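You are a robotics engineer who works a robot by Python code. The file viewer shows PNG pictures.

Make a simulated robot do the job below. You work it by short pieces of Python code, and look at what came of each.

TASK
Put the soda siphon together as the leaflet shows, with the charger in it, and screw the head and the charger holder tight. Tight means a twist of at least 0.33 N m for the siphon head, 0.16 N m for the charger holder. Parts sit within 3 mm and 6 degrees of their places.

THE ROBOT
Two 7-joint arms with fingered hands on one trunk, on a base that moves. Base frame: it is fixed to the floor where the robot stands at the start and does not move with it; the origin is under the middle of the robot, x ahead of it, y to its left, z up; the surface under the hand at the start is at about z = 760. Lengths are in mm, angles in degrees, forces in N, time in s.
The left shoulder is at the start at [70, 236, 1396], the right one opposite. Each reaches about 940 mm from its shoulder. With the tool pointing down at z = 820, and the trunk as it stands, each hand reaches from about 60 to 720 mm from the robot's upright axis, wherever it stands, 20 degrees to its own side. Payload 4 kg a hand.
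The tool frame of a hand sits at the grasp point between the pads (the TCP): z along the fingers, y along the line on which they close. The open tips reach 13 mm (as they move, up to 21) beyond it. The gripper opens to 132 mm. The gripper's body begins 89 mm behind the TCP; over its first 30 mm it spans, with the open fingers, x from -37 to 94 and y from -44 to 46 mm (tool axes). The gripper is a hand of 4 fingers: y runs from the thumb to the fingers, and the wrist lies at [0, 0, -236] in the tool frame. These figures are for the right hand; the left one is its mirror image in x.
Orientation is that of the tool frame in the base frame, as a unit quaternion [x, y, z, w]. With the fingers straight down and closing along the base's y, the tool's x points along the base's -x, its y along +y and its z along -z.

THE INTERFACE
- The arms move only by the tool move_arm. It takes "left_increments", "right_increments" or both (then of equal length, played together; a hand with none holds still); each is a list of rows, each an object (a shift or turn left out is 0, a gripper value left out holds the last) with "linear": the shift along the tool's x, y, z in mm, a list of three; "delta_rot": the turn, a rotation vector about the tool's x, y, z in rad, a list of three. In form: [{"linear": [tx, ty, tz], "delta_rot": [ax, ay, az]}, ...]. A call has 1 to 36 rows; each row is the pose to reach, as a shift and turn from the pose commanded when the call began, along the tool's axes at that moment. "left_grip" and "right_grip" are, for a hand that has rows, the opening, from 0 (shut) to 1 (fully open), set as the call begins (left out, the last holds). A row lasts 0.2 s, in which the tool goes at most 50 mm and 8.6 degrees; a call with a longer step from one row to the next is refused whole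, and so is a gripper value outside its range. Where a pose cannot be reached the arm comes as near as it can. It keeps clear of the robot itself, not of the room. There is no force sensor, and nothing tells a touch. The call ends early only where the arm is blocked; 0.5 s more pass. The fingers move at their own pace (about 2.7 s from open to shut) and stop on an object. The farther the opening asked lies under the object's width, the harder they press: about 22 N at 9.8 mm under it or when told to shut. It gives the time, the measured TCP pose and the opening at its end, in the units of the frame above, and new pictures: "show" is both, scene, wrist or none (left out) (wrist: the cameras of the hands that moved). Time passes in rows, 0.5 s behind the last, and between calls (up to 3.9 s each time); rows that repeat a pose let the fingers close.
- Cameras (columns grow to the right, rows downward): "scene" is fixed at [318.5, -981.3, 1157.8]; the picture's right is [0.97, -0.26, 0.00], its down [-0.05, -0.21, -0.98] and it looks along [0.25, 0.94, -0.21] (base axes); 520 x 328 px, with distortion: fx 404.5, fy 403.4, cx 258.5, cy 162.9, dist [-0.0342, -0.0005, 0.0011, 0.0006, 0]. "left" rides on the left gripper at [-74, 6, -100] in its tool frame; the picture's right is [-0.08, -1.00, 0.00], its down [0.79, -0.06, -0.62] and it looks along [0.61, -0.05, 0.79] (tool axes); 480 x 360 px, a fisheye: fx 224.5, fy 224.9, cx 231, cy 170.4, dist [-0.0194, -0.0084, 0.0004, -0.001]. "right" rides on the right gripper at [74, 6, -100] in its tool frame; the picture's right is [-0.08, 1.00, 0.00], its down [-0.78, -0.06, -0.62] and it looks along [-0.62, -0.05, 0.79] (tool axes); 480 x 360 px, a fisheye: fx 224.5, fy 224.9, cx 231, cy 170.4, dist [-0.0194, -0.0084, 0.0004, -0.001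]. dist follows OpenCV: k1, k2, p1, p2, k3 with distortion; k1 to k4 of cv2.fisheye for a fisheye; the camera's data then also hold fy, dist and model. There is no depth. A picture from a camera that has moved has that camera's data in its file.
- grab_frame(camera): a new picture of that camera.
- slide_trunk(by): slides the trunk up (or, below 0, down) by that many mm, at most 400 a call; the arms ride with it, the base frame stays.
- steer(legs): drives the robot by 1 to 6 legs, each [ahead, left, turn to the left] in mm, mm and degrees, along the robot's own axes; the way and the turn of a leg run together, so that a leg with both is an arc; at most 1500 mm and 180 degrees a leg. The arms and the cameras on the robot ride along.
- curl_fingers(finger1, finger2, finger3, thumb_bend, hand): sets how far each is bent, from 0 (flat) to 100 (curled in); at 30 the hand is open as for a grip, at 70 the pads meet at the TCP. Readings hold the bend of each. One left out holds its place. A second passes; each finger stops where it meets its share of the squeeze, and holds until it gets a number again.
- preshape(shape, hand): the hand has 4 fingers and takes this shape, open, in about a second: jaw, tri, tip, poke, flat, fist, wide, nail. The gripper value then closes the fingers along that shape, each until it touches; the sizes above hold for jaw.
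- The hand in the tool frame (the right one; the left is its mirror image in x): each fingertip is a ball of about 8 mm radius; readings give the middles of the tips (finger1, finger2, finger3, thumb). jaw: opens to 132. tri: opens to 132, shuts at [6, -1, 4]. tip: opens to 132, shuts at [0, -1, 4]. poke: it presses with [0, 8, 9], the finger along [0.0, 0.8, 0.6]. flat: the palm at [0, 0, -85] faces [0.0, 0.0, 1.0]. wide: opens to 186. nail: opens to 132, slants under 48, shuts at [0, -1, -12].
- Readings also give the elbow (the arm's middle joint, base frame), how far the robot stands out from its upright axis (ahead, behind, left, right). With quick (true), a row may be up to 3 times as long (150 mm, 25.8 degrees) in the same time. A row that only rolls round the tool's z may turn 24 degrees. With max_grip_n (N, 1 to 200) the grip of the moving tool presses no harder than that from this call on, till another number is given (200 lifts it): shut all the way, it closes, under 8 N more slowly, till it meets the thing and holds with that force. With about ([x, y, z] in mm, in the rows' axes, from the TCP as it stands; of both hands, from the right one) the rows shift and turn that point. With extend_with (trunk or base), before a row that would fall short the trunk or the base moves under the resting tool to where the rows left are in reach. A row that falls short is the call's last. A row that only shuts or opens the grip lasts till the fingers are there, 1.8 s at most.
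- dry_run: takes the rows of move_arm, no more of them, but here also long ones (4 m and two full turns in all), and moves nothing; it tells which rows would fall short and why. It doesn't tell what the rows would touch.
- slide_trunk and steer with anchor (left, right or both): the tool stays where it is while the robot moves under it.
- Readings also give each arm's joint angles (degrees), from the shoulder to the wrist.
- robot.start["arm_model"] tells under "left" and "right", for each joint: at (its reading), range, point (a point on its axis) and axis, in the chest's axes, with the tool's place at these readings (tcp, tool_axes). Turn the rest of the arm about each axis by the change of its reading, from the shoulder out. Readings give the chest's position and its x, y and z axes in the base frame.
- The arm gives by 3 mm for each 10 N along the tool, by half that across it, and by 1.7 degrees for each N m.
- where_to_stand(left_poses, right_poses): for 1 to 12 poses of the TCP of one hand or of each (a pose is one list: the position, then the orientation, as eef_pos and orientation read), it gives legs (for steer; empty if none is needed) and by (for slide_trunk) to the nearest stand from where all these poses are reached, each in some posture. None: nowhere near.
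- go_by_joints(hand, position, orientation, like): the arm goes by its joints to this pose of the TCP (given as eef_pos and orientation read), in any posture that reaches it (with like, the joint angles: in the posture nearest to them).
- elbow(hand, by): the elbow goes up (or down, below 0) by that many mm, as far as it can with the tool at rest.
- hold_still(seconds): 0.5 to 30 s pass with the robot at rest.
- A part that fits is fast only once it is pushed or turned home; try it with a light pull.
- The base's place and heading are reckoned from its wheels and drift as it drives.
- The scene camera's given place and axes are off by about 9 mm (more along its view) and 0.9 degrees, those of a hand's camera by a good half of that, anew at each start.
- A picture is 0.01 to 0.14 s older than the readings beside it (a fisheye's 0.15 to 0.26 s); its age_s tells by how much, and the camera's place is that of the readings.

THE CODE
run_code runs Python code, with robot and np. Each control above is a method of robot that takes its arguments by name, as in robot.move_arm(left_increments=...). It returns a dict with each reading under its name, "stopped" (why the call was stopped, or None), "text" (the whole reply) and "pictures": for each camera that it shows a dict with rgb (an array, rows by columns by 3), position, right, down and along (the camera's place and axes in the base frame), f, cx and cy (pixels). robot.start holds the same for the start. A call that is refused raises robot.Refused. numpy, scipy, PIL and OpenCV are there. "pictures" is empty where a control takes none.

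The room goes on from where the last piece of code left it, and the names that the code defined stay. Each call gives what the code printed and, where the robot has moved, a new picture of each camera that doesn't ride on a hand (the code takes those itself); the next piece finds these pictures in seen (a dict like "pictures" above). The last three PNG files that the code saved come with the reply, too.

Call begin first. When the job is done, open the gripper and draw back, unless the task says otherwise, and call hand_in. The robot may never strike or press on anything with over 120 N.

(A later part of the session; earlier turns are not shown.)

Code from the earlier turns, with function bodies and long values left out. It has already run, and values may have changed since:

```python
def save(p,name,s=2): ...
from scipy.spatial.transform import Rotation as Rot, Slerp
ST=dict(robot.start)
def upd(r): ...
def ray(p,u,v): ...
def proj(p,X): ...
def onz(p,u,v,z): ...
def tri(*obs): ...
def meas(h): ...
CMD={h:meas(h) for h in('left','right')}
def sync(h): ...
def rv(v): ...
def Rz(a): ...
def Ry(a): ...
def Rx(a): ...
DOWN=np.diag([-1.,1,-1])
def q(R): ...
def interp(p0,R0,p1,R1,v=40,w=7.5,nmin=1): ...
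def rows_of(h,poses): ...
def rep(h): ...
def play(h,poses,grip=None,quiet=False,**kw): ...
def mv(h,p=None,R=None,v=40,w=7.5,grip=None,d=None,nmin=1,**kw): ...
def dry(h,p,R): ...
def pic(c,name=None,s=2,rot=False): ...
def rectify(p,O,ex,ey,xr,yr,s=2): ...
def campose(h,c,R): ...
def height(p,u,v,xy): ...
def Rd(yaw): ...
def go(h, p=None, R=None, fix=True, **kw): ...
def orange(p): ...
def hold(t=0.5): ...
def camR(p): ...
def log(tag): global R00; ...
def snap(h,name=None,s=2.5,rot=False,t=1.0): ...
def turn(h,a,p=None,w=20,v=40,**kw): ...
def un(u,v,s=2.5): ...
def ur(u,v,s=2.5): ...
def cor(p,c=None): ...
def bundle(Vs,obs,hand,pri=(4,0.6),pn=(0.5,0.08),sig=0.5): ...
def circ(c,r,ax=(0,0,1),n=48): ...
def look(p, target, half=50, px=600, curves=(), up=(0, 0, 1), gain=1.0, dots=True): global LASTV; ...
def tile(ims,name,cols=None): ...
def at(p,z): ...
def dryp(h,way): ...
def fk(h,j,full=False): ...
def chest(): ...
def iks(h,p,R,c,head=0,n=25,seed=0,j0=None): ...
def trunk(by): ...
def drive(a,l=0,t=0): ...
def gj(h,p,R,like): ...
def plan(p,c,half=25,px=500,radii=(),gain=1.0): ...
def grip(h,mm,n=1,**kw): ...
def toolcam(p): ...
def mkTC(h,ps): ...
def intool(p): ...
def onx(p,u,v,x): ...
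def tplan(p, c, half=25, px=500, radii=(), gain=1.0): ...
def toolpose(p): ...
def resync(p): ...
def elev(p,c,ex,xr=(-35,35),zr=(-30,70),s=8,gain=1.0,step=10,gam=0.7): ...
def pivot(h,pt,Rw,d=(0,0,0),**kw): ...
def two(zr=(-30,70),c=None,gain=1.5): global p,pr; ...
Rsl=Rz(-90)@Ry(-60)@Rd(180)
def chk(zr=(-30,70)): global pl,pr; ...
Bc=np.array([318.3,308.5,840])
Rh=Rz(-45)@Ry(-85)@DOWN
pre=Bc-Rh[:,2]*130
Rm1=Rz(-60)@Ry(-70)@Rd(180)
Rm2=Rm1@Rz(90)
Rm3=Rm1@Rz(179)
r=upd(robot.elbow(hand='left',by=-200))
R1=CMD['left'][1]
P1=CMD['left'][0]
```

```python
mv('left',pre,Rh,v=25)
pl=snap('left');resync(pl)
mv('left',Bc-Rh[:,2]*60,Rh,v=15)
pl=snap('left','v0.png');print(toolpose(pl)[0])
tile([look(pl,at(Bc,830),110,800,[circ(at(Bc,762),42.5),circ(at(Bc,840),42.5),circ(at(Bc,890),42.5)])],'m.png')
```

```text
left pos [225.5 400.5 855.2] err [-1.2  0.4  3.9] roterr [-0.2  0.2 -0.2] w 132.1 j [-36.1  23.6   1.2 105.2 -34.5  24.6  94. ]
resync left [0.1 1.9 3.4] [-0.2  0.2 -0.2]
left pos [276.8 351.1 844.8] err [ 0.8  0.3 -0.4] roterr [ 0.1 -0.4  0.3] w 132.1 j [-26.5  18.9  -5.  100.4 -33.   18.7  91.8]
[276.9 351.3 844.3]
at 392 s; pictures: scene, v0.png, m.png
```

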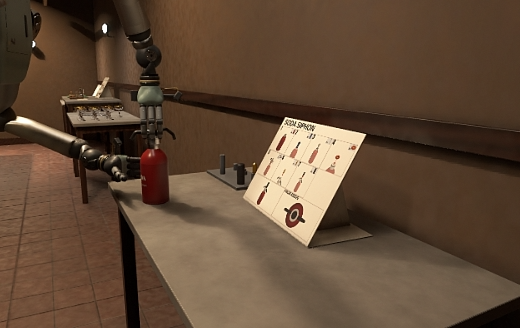

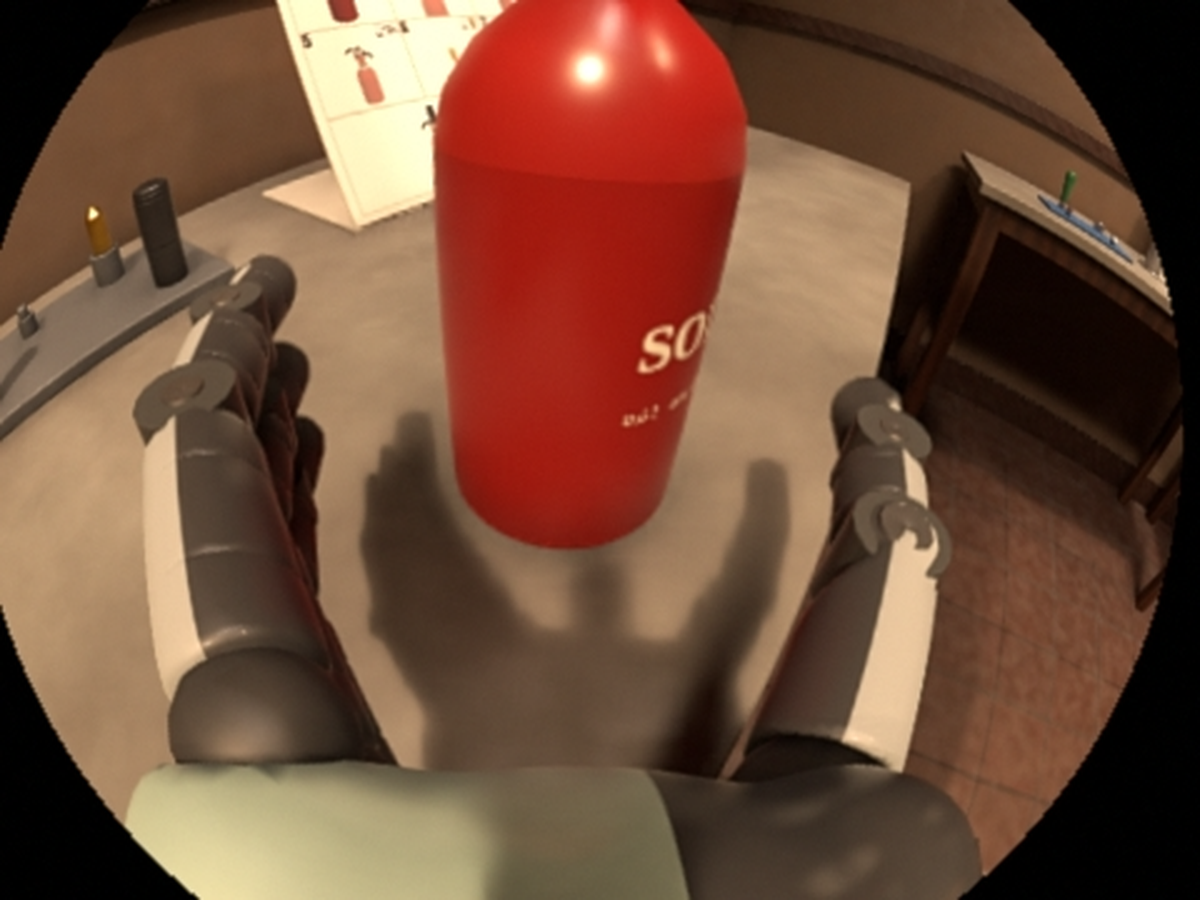

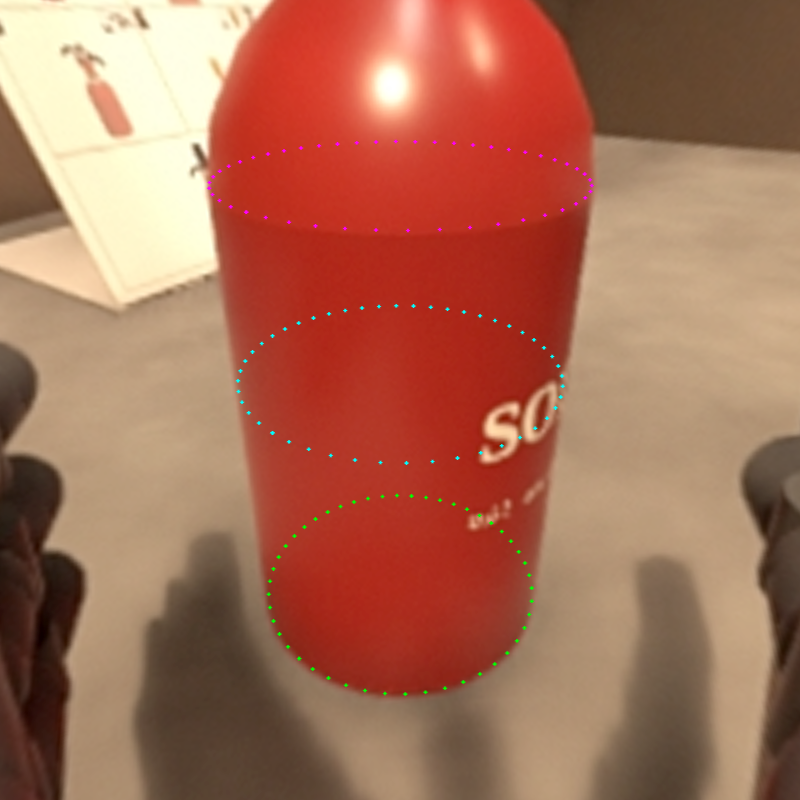

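```python
mv('left',Bc+Rh[:,1]*0.3-Rh[:,2]*1.0,Rh,v=10)
grip('left',92,5,max_grip_n=200)
pl0=snap('left',t=0.5)
grip('left',65,8)
pl=snap('left','v0.png',2);pr=snap('right','v1.png',2,t=0);print(ST['left_fingertips'],rep('left'),rep('right'),ST['right_fingertips'],sep='\n')
```

```text
left pos [316.3 307.4 839.5] err [-1.5 -2.  -0.6] roterr [ 0.1 -0.4  0.3] w 132.1 j [-19.4  14.7  -9.2  95.7 -31.8  14.5  90.1]
width 91.6 tips [[-23.5, 54.2, 4.9], [-0.6, 54.3, 5.0], [23.2, 54.5, 4.2], [0.1, -56.3, 3.3]] [42.0, 42.0, 42.0, 43.0]
width 79.2 tips [[-23.3, 48.2, 4.8], [-0.5, 48.7, 4.9], [22.6, 48.8, 5.5], [0.1, -48.0, 3.2]] [46.0, 45.0, 45.0, 47.0]
[[-23.3, 48.2, 4.8], [-0.5, 48.7, 4.9], [22.6, 48.8, 5.5], [0.1, -48.0, 3.2]]
left pos [317.6 308.7 839.1] err [-0.2 -0.7 -1. ] roterr [ 0.1 -0.4  0.2] w 79.2 j [-19.3  14.7  -9.2  95.7 -31.8  14.4  90.2]
right pos [316.2 310.1 976.5] err [-0.3 -1.3  1. ] roterr [ 0.4 -0.  -0.5] w 37.6 j [ 115.7   -7.8 -126.9   95.2  -48.6   22.   -77.7]
[[22.5, 21.8, 4.5], [0.5, 30.3, 4.7], [-23.5, 19.1, 3.0], [-0.3, -28.7, 2.5]]
at 399 s; pictures: scene, v0.png, v1.png
```

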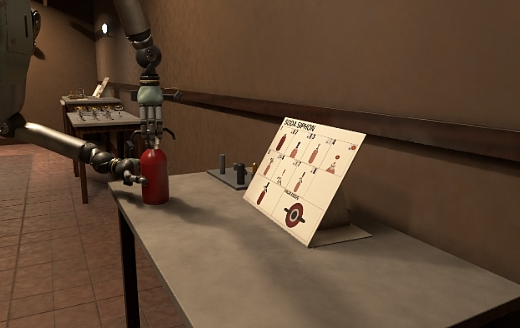

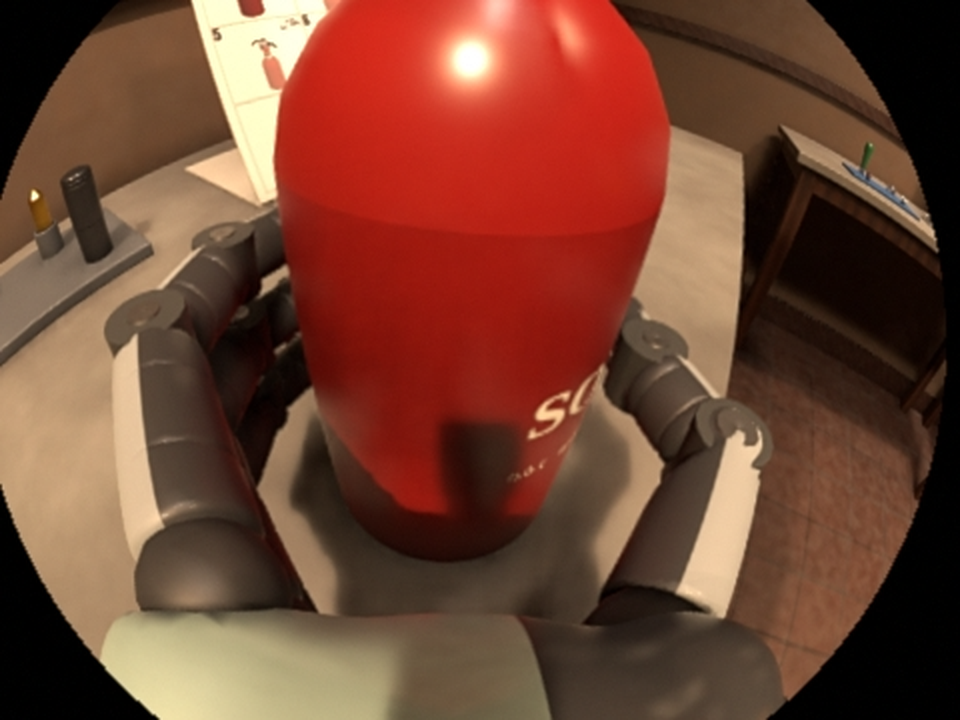

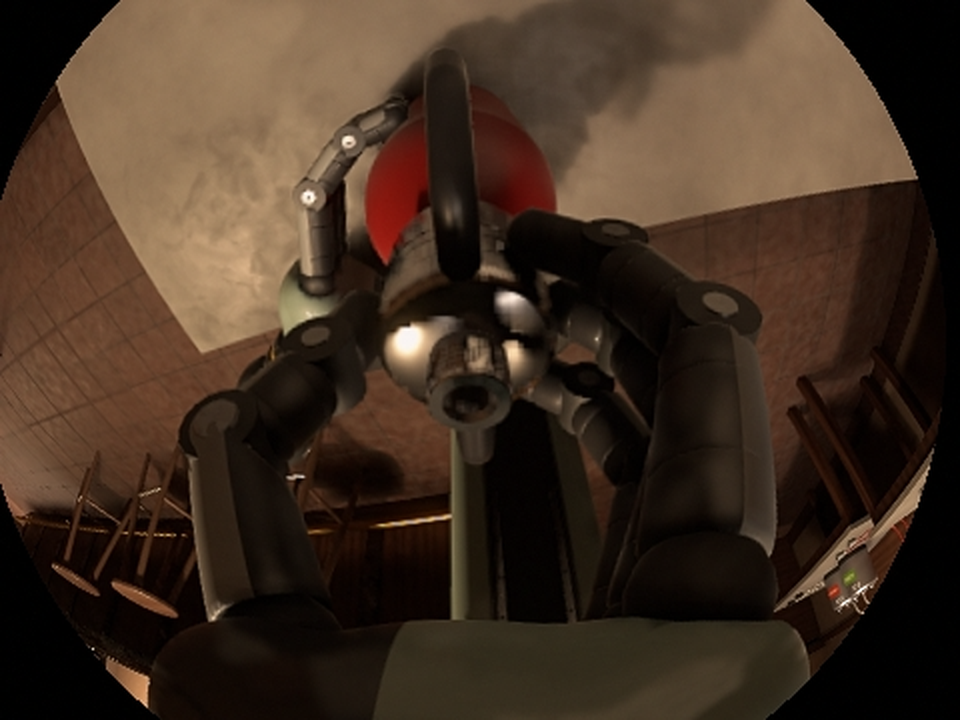

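```python
def yawof(R): return np.degrees(np.arctan2(-R[1,0],-R[0,0]))
def spin(h,axis,a,dz=0,w=7,**kw):
    p0,R0=CMD[h];c=np.array([axis[0],axis[1],p0[2]]);n=int(np.ceil(abs(a)/w))
    return play(h,[(c+Rz(a*i/n)@(p0-c)+[0,0,dz*i/n],Rz(a*i/n)@R0) for i in range(1,n+1)],quiet=True,**kw)
def lever_ang(p):
    # direction of the arm under the camera in the tool frame: crop for the eye
    return tplan(p,[25,0,-10],half=55,px=330,gain=2)
def label(p): return look(p,at(Bc,835),55,330,gain=1.2)
def status(tag=''):
    global pr,pl
    pr=snap('right',t=0.6);pl=snap('left',t=0)
    a,R=toolpose(pr);al,Rl_=toolpose(pl)
    e=np.degrees(Rot.from_matrix(R@CMD['right'][1].T).as_rotvec());el=np.degrees(Rot.from_matrix(Rl_@CMD['left'][1].T).as_rotvec())
    print(tag,'yaw %.1f'%yawof(CMD['right'][1]),'pos',a,'err',a-CMD['right'][0],'rot',np.round(e,2).tolist(),'j7',ST['right_joint angles'][6],'w',ST['right_width'],'| L err',al-CMD['left'][0],np.round(el,2).tolist())
    return a,np.vstack([lever_ang(pr),label(pl)])
AX=CMD['right'][0][:2]+[1.4,-1.5]
mv('right',d=[0,0,-1.5],v=2,quiet=True)
a,im=status('0');ims=[im]
for i in range(3):
    spin('right',AX,-60,dz=-0.5)
    a,im=status(str(60*(i+1)));ims.append(im)
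tile(ims,'m.png')
```

```text
0 yaw 180.0 pos [316.1 310.2 976.1] err [-0.4 -1.3  2.1] rot [0.24, -0.04, -0.45] j7 -77.7 w 37.6 | L err [-0.4  0.2 -1.2] [0.06, -0.3, 0.31]
60 yaw 120.0 pos [317.3 311.2 976.1] err [-1.2 -0.7  2.7] rot [0.04, -0.18, -0.49] j7 -24.9 w 37.6 | L err [-0.9 -0.4 -1.6] [0.08, -0.25, 0.12]
120 yaw 60.0 pos [318.6 308.8 976. ] err [-1.2 -1.6  3. ] rot [0.06, -0.29, -0.25] j7 30.5 w 37.4 | L err [-1.1 -0.5 -1.5] [0.09, -0.29, 0.14]
180 yaw 0.0 pos [318.7 305.2 974.9] err [-0.6 -3.3  2.5] rot [-0.19, -0.22, -0.42] j7 90.5 w 37.4 | L err [-1.2 -0.6 -1.6] [0.08, -0.26, 0.14]
at 409 s; pictures: scene, m.png
```

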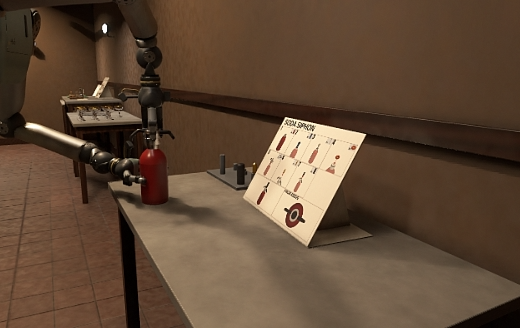

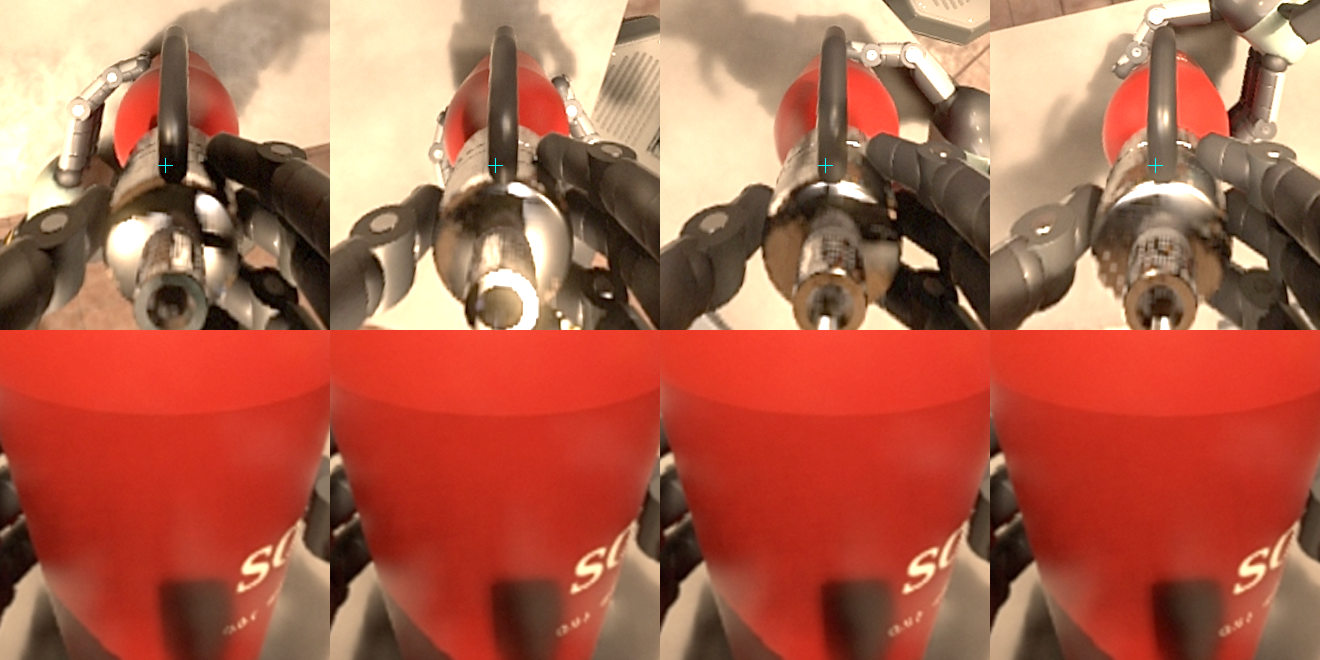

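```python
ims=[]
for i in range(2):
    spin('right',AX,-33,dz=-0.4)
    a,im=status(str(180+33*(i+1)));ims.append(im)
tile(ims,'m.png')
print(rep('right'))
```

```text
213 yaw -33.0 pos [315.4 305.2 973.9] err [-2.8 -2.7  1.9] rot [0.01, 0.04, -0.28] j7 124.9 w 37.4 | L err [-1.4 -0.3 -1.6] [0.08, -0.26, 0.15]
246 yaw -66.0 pos [314.7 305.2 974.3] err [-2.4 -2.8  2.7] rot [0.16, 0.21, -0.15] j7 157.4 w 37.3 | L err [-1.2 -0.1 -1.5] [0.05, -0.24, 0.2]
right pos [315.4 306.5 974.7] err [-1.7 -1.5  3. ] roterr [ 0.1  0.3 -0.1] w 37.3 j [  99.8    1.2 -108.    93.2  -71.1    7.9  157.4]
at 413 s; pictures: scene, m.png
```

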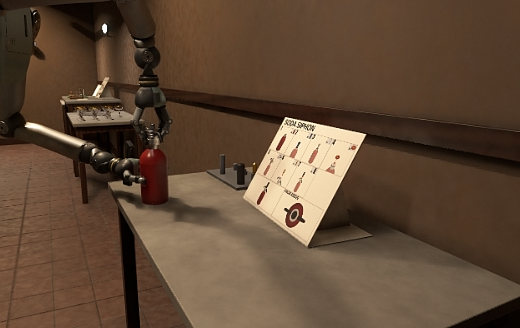

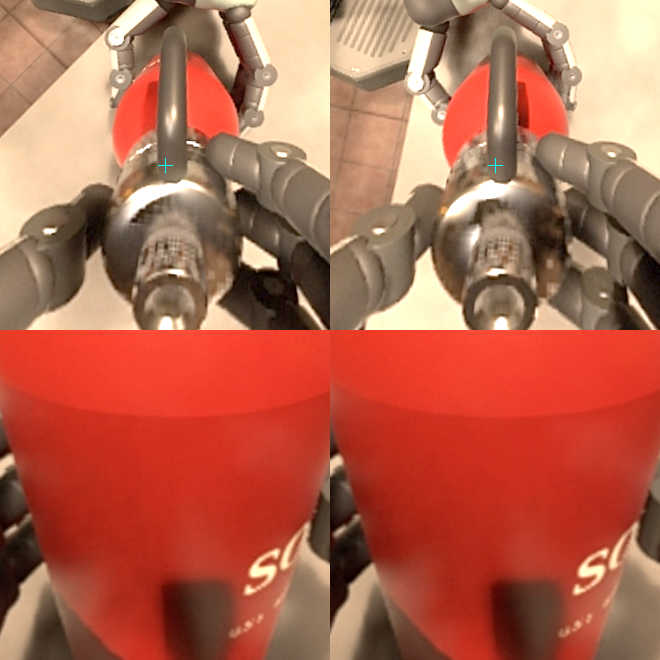

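```python
mv('right',d=[0,0,6.5],v=2,quiet=True)
a,im1=status('pull')
mv('right',d=[0,0,-4],v=2,quiet=True)
a,im2=status('neutral')
tile([im1,im2],'m.png')
```

```text
pull yaw -66.0 pos [314.7 305.4 975.9] err [-2.3 -2.6 -2.3] rot [0.07, 0.13, 0.06] j7 157.7 w 36.5 | L err [-1.3 -0.6 -1.1] [-0.02, -0.25, 0.17]
neutral yaw -66.0 pos [313.6 306.6 975.4] err [-3.5 -1.4  1.2] rot [0.24, 0.06, -0.05] j7 157.7 w 36.9 | L err [-1.3 -0.4 -1. ] [0.07, -0.27, 0.17]
at 416 s; pictures: scene, m.png
```

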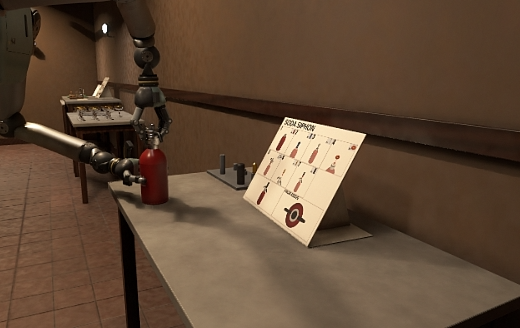

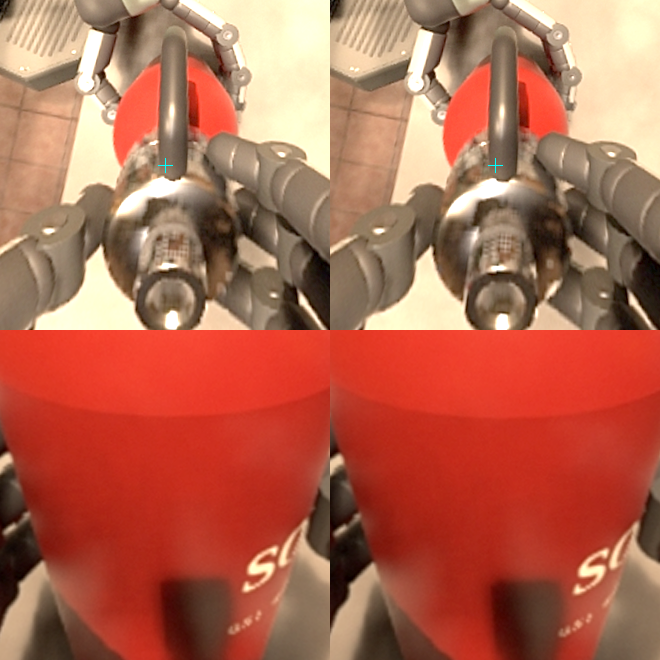

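```python
def regrip(yaw_back,z,open_mm=78,lift=42,off=(0,1.0),close=25,check=True):
    h='right'
    grip(h,open_mm,4)
    p0,R0=CMD[h];R0=Rd(yawof(R0))
    mv(h,at(AX,z+lift)-R0[:,0]*off[0]-R0[:,1]*off[1],R0,v=14,quiet=True)
    turn(h,yaw_back,quiet=True);R1=CMD[h][1]
    mv(h,at(AX,z+lift)-R1[:,0]*off[0]-R1[:,1]*off[1],R1,v=14,quiet=True)
    mv(h,d=[0,0,-lift],v=10,quiet=True)
    p=snap(h,t=0.7);print('before close',toolpose(p)[0],rep(h))
    return p
p=regrip(180,973.5)
tile([tplan(p,[0,1,-33],half=35,radii=(5.5,9.5),gain=1.5),tplan(p,[0,1,-14],half=35,radii=(23.5,),gain=1.5)],'m.png');save(p,'v0.png')
```

```text
width 78.0 tips [[23.1, 46.4, 6.0], [0.7, 47.3, 5.0], [-22.5, 46.9, 5.1], [-0.4, -49.1, 4.1]] [47.0, 46.0, 46.0, 47.0]
before close [318.  309.7 973.2] right pos [318.  309.3 973.7] err [-0.8 -1.   0.2] roterr [ 0.2  0.1 -0.3] w 78.0 j [ 115.9   -7.5 -128.5   95.5  -45.9   21.9  -11.6]
at 424 s; pictures: scene, m.png, v0.png
```

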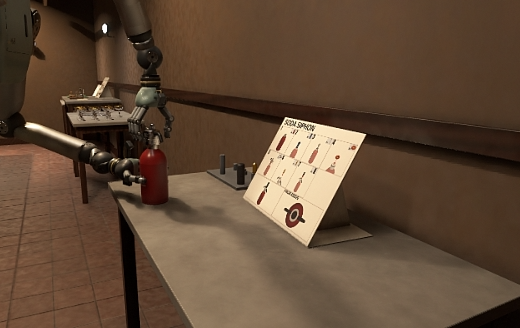

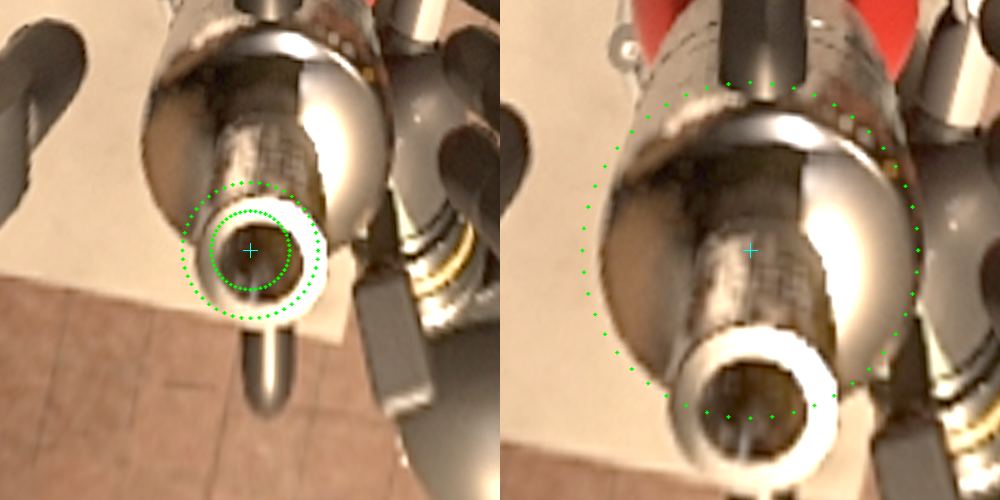

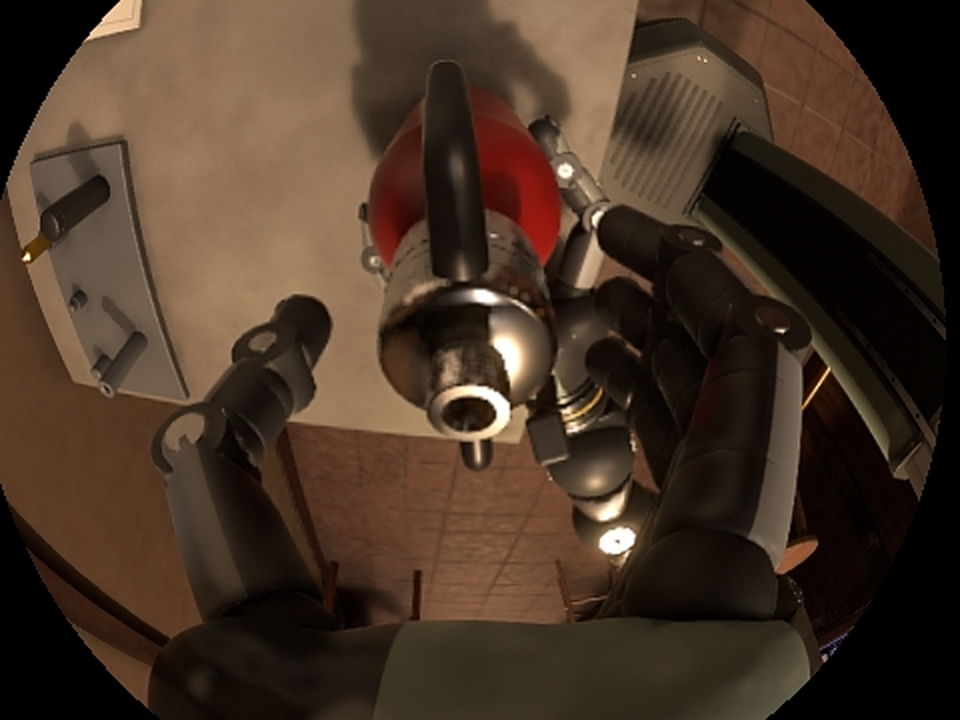

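```python
R1=CMD['right'][1];dd=-1.2*R1[:,0]+1.3*R1[:,1];AX=AX+dd[:2]
mv('right',d=dd,v=2,quiet=True)
grip('right',25,8)
mv('right',d=[0,0,-1.0],v=2,quiet=True)
a,im=status('0');ims=[im]
for i in range(4):
    spin('right',AX,-45,dz=-0.38)
    a,im=status(str(246+45*(i+1)));ims.append(im)
    e=Rot.from_matrix(toolpose(pr)[1]@CMD['right'][1].T).as_rotvec()[2]
    if np.degrees(e)>0.35: print('resistance');break
tile(ims,'m.png')
```

```text
width 36.9 tips [[22.5, 21.4, 3.4], [-0.6, 29.8, 5.5], [-23.5, 18.3, 3.9], [0.1, -28.8, 3.2]] [62.0, 56.0, 64.0, 58.0]
0 yaw 114.0 pos [316.5 310.2 974.1] err [-0.6 -0.7  1.6] rot [0.19, 0.23, -0.15] j7 -11.5 w 36.7 | L err [-1.2  0.5 -0.4] [0.11, -0.25, 0.21]
291 yaw 69.0 pos [316.  309.  973.7] err [-1.2 -1.2  1.6] rot [0.35, 0.21, -0.12] j7 28.1 w 36.1 | L err [-1.3  0.5 -0.3] [0.17, -0.34, 0.15]
336 yaw 24.0 pos [316.6 307.3 973.3] err [-0.  -2.3  1.6] rot [-0.03, -0.05, -0.44] j7 69.8 w 36.1 | L err [-2.3 -0.2 -0.6] [0.19, -0.47, 0.08]
381 yaw -21.0 pos [315.2 305.7 973.1] err [-0.6 -3.8  1.7] rot [0.03, -0.05, -0.38] j7 112.0 w 36.1 | L err [-2.4  0.  -0.6] [0.11, -0.42, 0.1]
426 yaw -66.0 pos [313.6 307.4 972.2] err [-1.7 -2.7  1.3] rot [-0.01, -0.1, -0.4] j7 157.6 w 36.1 | L err [-2.   0.7 -1.4] [-0.11, -0.19, 0.15]
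at 438 s; pictures: scene, m.png
```

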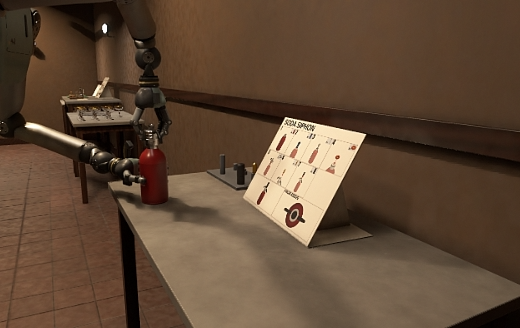

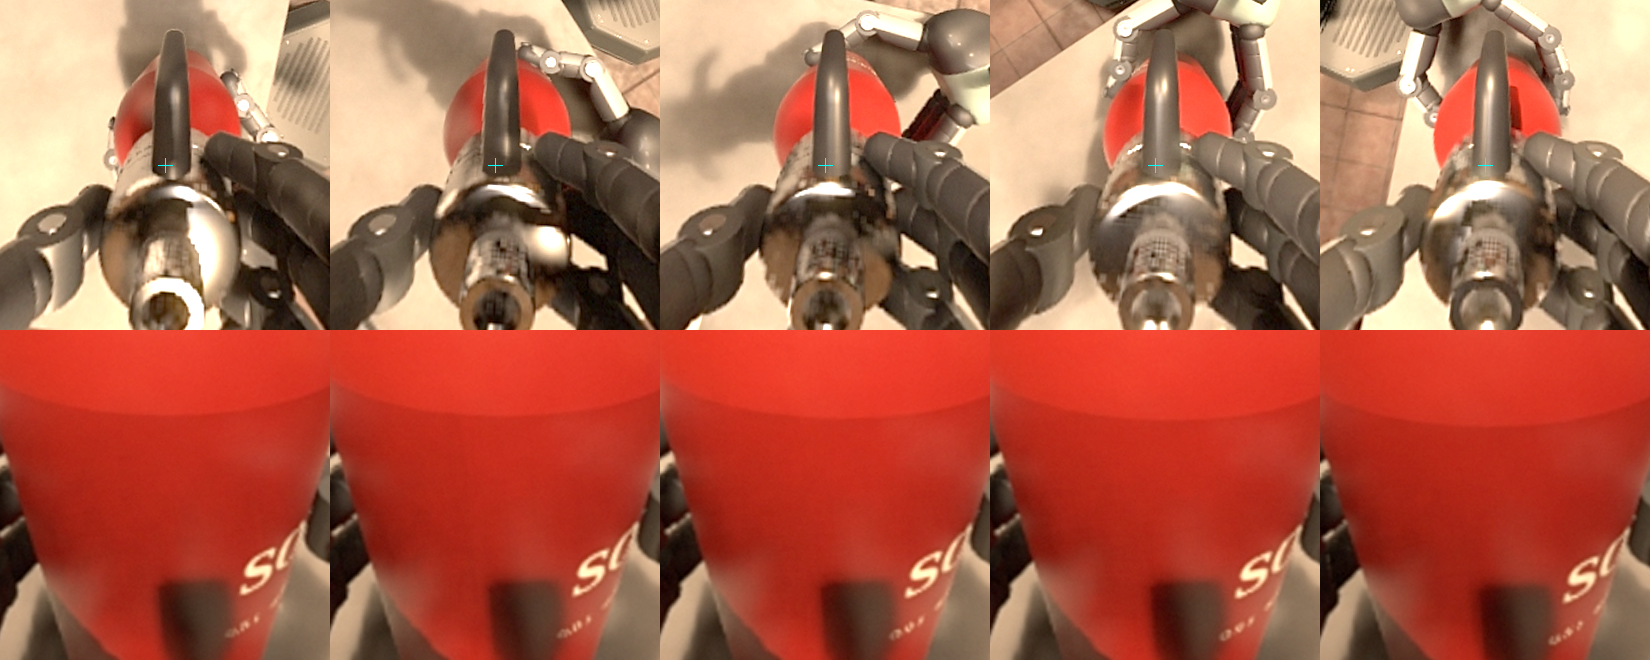

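```python
p=regrip(180,971.8)
pl=snap('left',t=0)
tile([tplan(p,[0,1,-33],half=35,radii=(5.5,9.5),gain=1.5),look(pl,at(Bc,830),110,500,[circ(at(Bc,762),42.5),circ(at(Bc,840),42.5),circ(at(Bc,890),42.5)])],'m.png')
```

```text
width 78.6 tips [[22.7, 47.5, 5.9], [0.4, 47.7, 6.4], [-23.2, 46.5, 5.5], [0.1, -49.1, 4.2]] [46.0, 46.0, 46.0, 47.0]
before close [315.4 308.7 973.2] right pos [315.6 307.8 973.7] err [-1.5 -3.1  1.9] roterr [-0.1  0.2 -0.5] w 78.6 j [ 115.7   -7.4 -127.8   95.8  -46.8   21.6  -11.2]
at 447 s; pictures: scene, m.png
```

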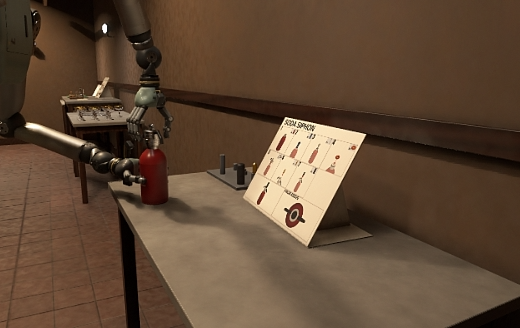

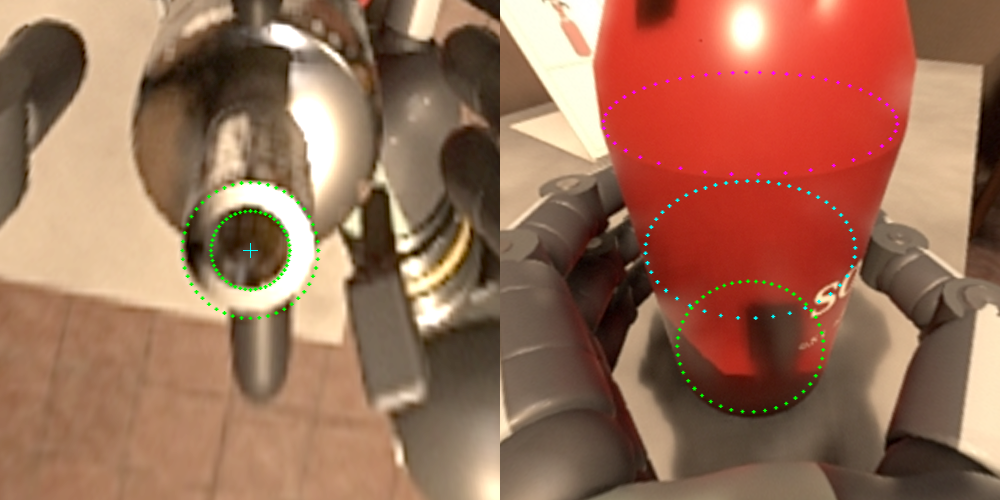

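```python
TOT=426
def stroke(n,step=20,pitch=3.5,thr=0.3,close=25,push=0.7,show=3):
    global TOT
    if close is not None:
        grip('right',close,8);mv('right',d=[0,0,-push],v=2,quiet=True)
    a,im=status('start');ims=[im]
    e0=np.degrees(Rot.from_matrix(toolpose(pr)[1]@CMD['right'][1].T).as_rotvec()[2]);hit=False
    for i in range(n):
        spin('right',AX,-step,dz=-pitch*step/360);TOT+=step
        a,im=status(str(TOT));ims.append(im)
        e=np.degrees(Rot.from_matrix(toolpose(pr)[1]@CMD['right'][1].T).as_rotvec()[2])
        if e>thr: print('resistance');hit=True;break
    tile([ims[0]]+ims[1:][-show:],'m.png');return hit
mv('right',d=[0,0,-1.2],v=2,quiet=True)
stroke(9,thr=0.12)
```

```text
width 36.1 tips [[23.1, 20.8, 5.6], [0.5, 29.9, 6.6], [-23.0, 18.2, 3.0], [0.0, -28.7, 3.0]] [62.0, 57.0, 65.0, 58.0]
start yaw 114.0 pos [315.6 310.3 971.8] err [-1.5 -0.6  1.9] rot [0.07, 0.23, -0.43] j7 -11.5 w 36.1 | L err [-0.9 -0.5 -0.2] [0.16, -0.24, 0.22]
446 yaw 94.0 pos [315.4 309.6 971.7] err [-1.8 -0.9  2. ] rot [0.09, 0.03, -0.27] j7 6.2 w 36.1 | L err [-1.1 -0.5 -0.6] [0.17, -0.27, 0.24]
466 yaw 74.0 pos [316.  308.9 970.9] err [-1.1 -1.3  1.4] rot [0.15, 0.11, -0.28] j7 23.7 w 36.1 | L err [-1.1 -0.5 -0.6] [0.1, -0.28, 0.23]
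486 yaw 54.0 pos [316.1 307.2 970.7] err [-0.9 -2.7  1.4] rot [0.25, 0.02, -0.24] j7 41.8 w 36.3 | L err [-1.3 -0.8 -0.2] [0.17, -0.43, 0.21]
506 yaw 34.0 pos [315.8 307.1 970.7] err [-1.  -2.6  1.6] rot [0.4, 0.07, -0.33] j7 60.6 w 36.3 | L err [-1.3 -0.6 -0.2] [0.14, -0.41, 0.22]
526 yaw 14.0 pos [315.  307.3 971. ] err [-1.4 -2.2  2.1] rot [0.26, 0.07, -0.29] j7 79.0 w 36.3 | L err [-2.   0.2 -1. ] [0.12, -0.39, 0.2]
546 yaw -6.0 pos [314.  307.7 970.3] err [-2.1 -1.8  1.6] rot [0.21, -0.08, -0.44] j7 98.0 w 36.3 | L err [-2.   0.2 -0.9] [0.08, -0.36, 0.2]
566 yaw -26.0 pos [316.1 306.8 969.5] err [ 0.4 -2.8  1. ] rot [0.2, -0.26, -0.38] j7 118.3 w 36.4 | L err [-0.9  1.3 -0.7] [0.06, -0.23, 0.21]
586 yaw -46.0 pos [315.6 307.4 969.3] err [ 0.1 -2.4  1. ] rot [0.35, -0.15, -0.43] j7 137.6 w 35.8 | L err [-0.8  1.1 -0.8] [0.06, -0.19, 0.2]
606 yaw -66.0 pos [314.3 307.6 969.8] err [-1.  -2.5  1.7] rot [0.19, -0.23, -0.16] j7 156.2 w 35.6 | L err [-0.8  1.2 -0.7] [0.02, -0.16, 0.2]
at 465 s; pictures: scene, m.png
```

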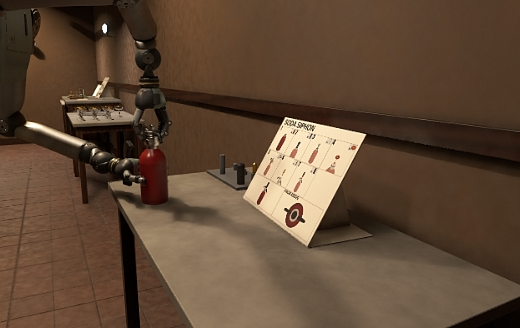

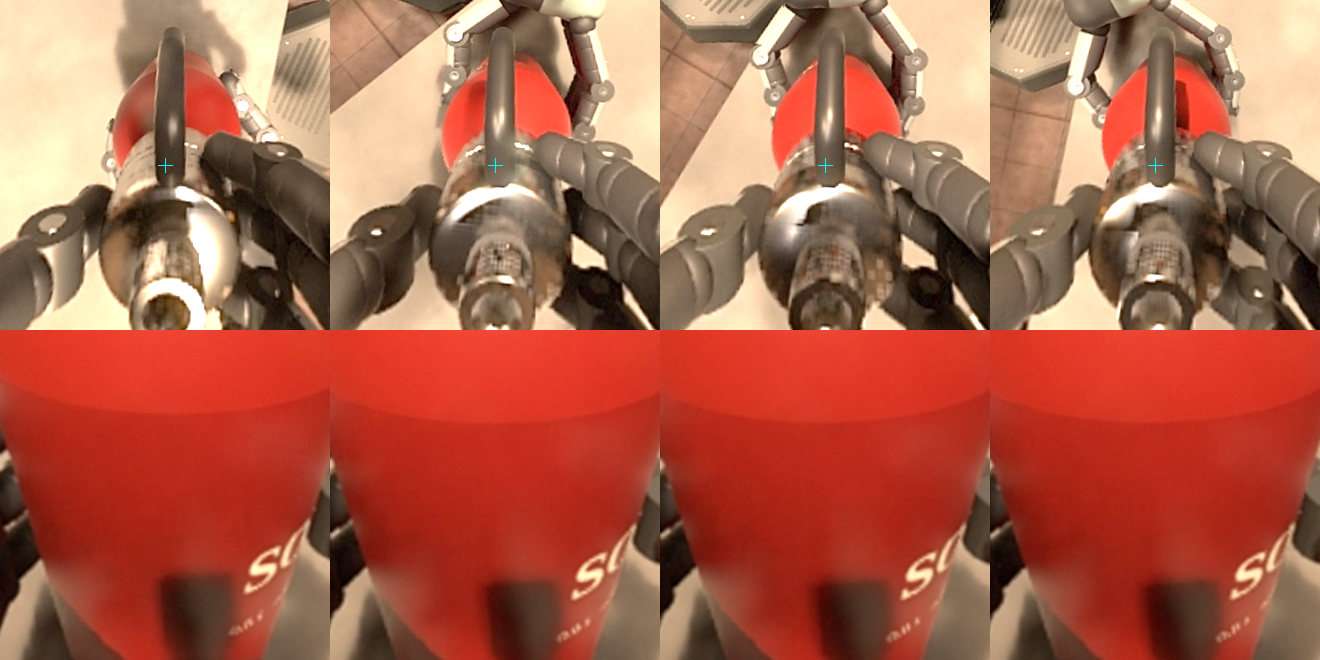

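```python
p=regrip(180,968.6)
tile([tplan(p,[0,1,-33],half=35,px=350,radii=(5.5,9.5),gain=1.5)],'m2.png')
stroke(9,thr=0.12)
```

```text
width 78.2 tips [[23.1, 46.9, 4.9], [-0.2, 46.9, 6.2], [-22.9, 46.9, 5.5], [-0.4, -49.3, 3.3]] [47.0, 46.0, 47.0, 46.0]
before close [316.2 308.7 968.8] right pos [315.9 308.8 969.5] err [-1.2 -2.1  0.9] roterr [ 0.   0.  -0.3] w 78.2 j [ 115.    -7.4 -128.2   95.6  -46.5   20.8  -11.6]
width 36.0 tips [[23.1, 18.3, 3.1], [0.9, 30.0, 6.1], [-23.6, 20.0, 4.1], [0.1, -29.3, 3.6]] [64.0, 56.0, 63.0, 58.0]
start yaw 114.0 pos [316.6 309.1 968.5] err [-0.6 -1.8  0.6] rot [-0.06, 0.03, -0.39] j7 -11.6 w 36.0 | L err [-1.9 -0.9 -0.5] [0.02, -0.27, 0.22]
626 yaw 94.0 pos [317.1 308.9 967.9] err [-0.1 -1.7  0.2] rot [-0.1, -0.11, -0.34] j7 6.0 w 36.0 | L err [-2.2 -0.8 -0.5] [-0.0, -0.27, 0.1]
646 yaw 74.0 pos [315.8 308.5 968.9] err [-1.4 -1.7  1.4] rot [0.07, 0.17, -0.09] j7 23.4 w 35.7 | L err [-2.2 -0.7 -0.5] [-0.0, -0.27, 0.08]
666 yaw 54.0 pos [316.8 308.1 968.1] err [-0.3 -1.8  0.8] rot [0.21, 0.18, -0.07] j7 41.8 w 35.6 | L err [-0.9 -0.2 -0.9] [0.04, -0.16, 0.19]
686 yaw 34.0 pos [315.  307.2 967.3] err [-1.7 -2.5  0.2] rot [0.23, 0.21, -0.23] j7 60.2 w 35.6 | L err [-1.  -0.2 -0.9] [0.05, -0.17, 0.16]
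706 yaw 14.0 pos [314.8 307.3 968.4] err [-1.7 -2.3  1.5] rot [0.32, 0.13, -0.03] j7 79.0 w 35.6 | L err [-0.8 -0.2 -0.9] [0.05, -0.15, 0.17]
726 yaw -6.0 pos [314.5 306.9 967.4] err [-1.6 -2.6  0.7] rot [0.24, -0.02, -0.19] j7 97.8 w 35.2 | L err [-0.8 -0.4 -0.9] [0.05, -0.16, 0.17]
746 yaw -26.0 pos [313.6 308.4 967.1] err [-2.1 -1.2  0.6] rot [0.35, 0.02, -0.29] j7 117.9 w 35.2 | L err [-0.7 -0.4 -0.9] [0.04, -0.15, 0.16]
766 yaw -46.0 pos [313.3 310.  967.6] err [-2.2  0.2  1.2] rot [0.28, -0.24, -0.07] j7 137.1 w 35.2 | L err [-0.8 -0.4 -1. ] [0.06, -0.16, 0.2]
786 yaw -66.0 pos [312.7 308.4 967.8] err [-2.6 -1.7  1.6] rot [0.36, -0.02, -0.35] j7 157.2 w 35.4 | L err [-0.9 -0.4 -0.9] [0.07, -0.19, 0.15]
at 492 s; pictures: scene, m2.png, m.png
```

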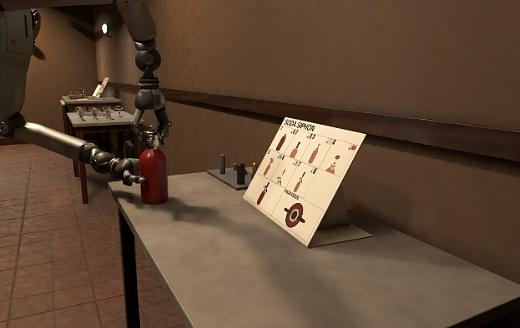

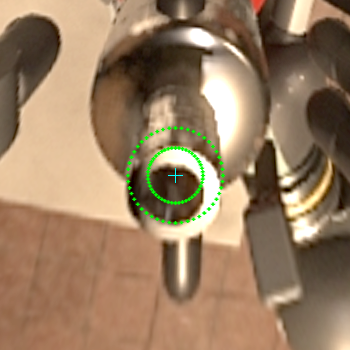

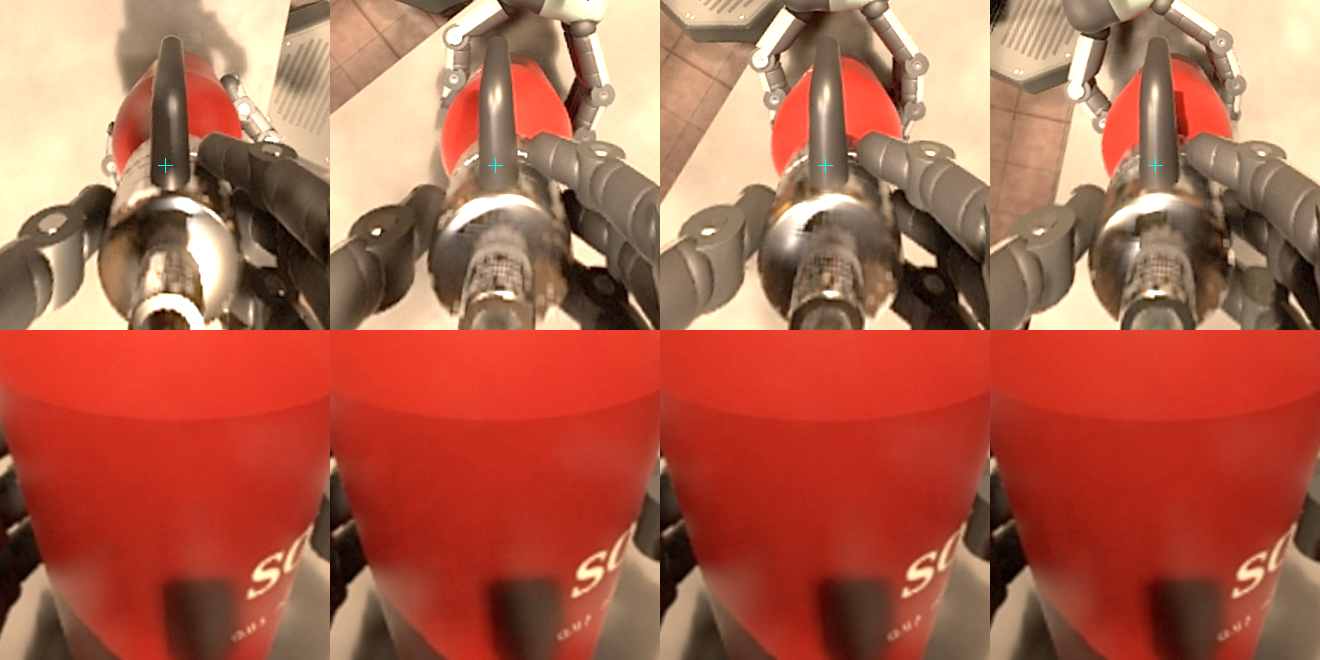

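```python
p=regrip(180,967.8)
tile([tplan(p,[0,1,-33],half=35,px=350,radii=(5.5,9.5),gain=1.5)],'m2.png')
stroke(9,thr=0.15,pitch=3)
```

```text
width 77.8 tips [[22.0, 47.5, 4.5], [0.2, 47.9, 5.5], [-22.8, 46.4, 5.1], [0.0, -49.3, 4.1]] [47.0, 46.0, 47.0, 47.0]
before close [315.7 308.7 969.6] right pos [315.  309.9 970. ] err [-2.1 -1.   2.2] roterr [ 0.1  0.2 -0.3] w 77.8 j [ 115.1   -7.4 -128.3   95.6  -46.2   21.   -11.5]
width 36.2 tips [[22.9, 18.8, 3.5], [-0.3, 30.5, 5.8], [-22.9, 20.2, 3.9], [-0.1, -28.8, 3.1]] [64.0, 56.0, 63.0, 58.0]
start yaw 114.0 pos [316.6 309.  969. ] err [-0.6 -1.9  1.9] rot [0.18, 0.18, -0.33] j7 -11.5 w 36.2 | L err [-0.8 -0.2 -1.1] [0.1, -0.31, 0.32]
806 yaw 94.0 pos [316.4 309.5 968.5] err [-0.8 -1.1  1.5] rot [-0.08, 0.11, -0.26] j7 6.0 w 36.2 | L err [-1.9  0.4 -0.6] [0.14, -0.25, 0.06]
826 yaw 74.0 pos [317.  308.1 968.5] err [-0.2 -2.2  1.7] rot [0.0, 0.29, -0.08] j7 23.4 w 36.2 | L err [-1.8  0.5 -0.7] [0.12, -0.2, 0.07]
846 yaw 54.0 pos [316.8 308.8 968.2] err [-0.2 -1.2  1.6] rot [0.22, 0.22, -0.03] j7 41.6 w 36.1 | L err [-1.7  0.5 -0.6] [0.11, -0.19, 0.08]
866 yaw 34.0 pos [314.7 307.8 966.8] err [-2.  -1.8  0.4] rot [0.13, 0.28, 0.11] j7 60.0 w 36.1 | L err [-1.7  0.5 -0.7] [0.12, -0.2, 0.07]
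886 yaw 14.0 pos [315.  308.8 967.8] err [-1.4 -0.8  1.6] rot [0.07, 0.17, -0.25] j7 78.8 w 36.0 | L err [-1.7  0.6 -0.6] [0.11, -0.21, 0.06]
906 yaw -6.0 pos [314.  308.3 968. ] err [-2.1 -1.2  1.9] rot [0.11, 0.11, -0.27] j7 98.0 w 36.0 | L err [-1.7  0.4 -0.6] [0.13, -0.21, 0.05]
926 yaw -26.0 pos [313.5 308.1 967.4] err [-2.2 -1.5  1.5] rot [0.26, 0.1, -0.42] j7 118.0 w 36.0 | L err [-1.8  0.3 -0.6] [0.13, -0.22, 0.02]
946 yaw -46.0 pos [313.1 308.8 966.7] err [-2.4 -1.   1. ] rot [0.46, 0.07, -0.1] j7 137.6 w 36.0 | L err [-1.8  0.3 -0.6] [0.13, -0.22, 0.03]
966 yaw -66.0 pos [313.2 309.3 966.6] err [-2.1 -0.8  1. ] rot [0.1, 0.08, -0.04] j7 155.9 w 36.1 | L err [-0.8 -1.  -0.4] [0.01, -0.21, 0.13]
at 518 s; pictures: scene, m2.png, m.png
```

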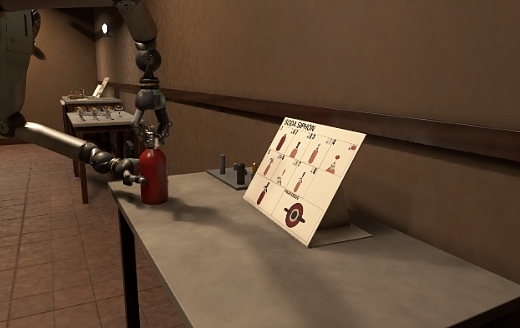

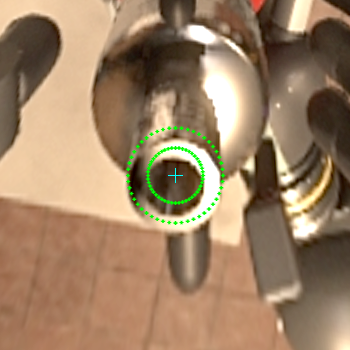

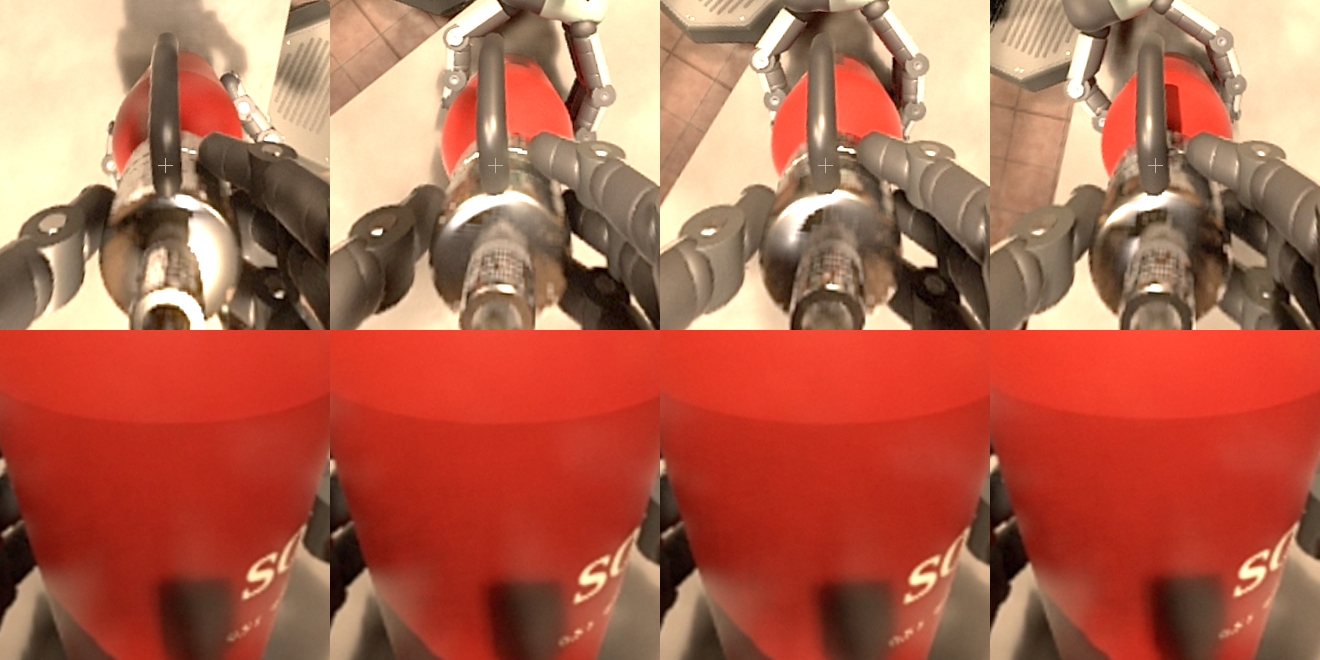

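```python
def release_measure(z,yaw_back=180,lift=42,open_mm=78):
    h='right';grip(h,open_mm,4)
    R0=Rd(yawof(CMD[h][1]))
    mv(h,at(AX,z+lift),R0,v=14,quiet=True);p1=snap(h,t=0.7)
    turn(h,yaw_back,quiet=True);p2=snap(h,t=0.7)
    return p1,p2
p1,p2=release_measure(966)
tile([plan(x,[316,308,1001],half=30,px=600,radii=(5.5,9.5),gain=1.5) for x in(p1,p2)],'m.png')
print(p1['position'],p2['position'])
```

```text
width 78.7 tips [[23.2, 46.3, 5.0], [0.4, 47.0, 5.6], [-22.6, 47.2, 5.1], [-0.2, -47.8, 4.5]] [46.0, 46.0, 47.0, 47.0]
[ 290.4  378.4 1106.9] [ 339.8  240.2 1108.1]
at 526 s; pictures: scene, m.png
```

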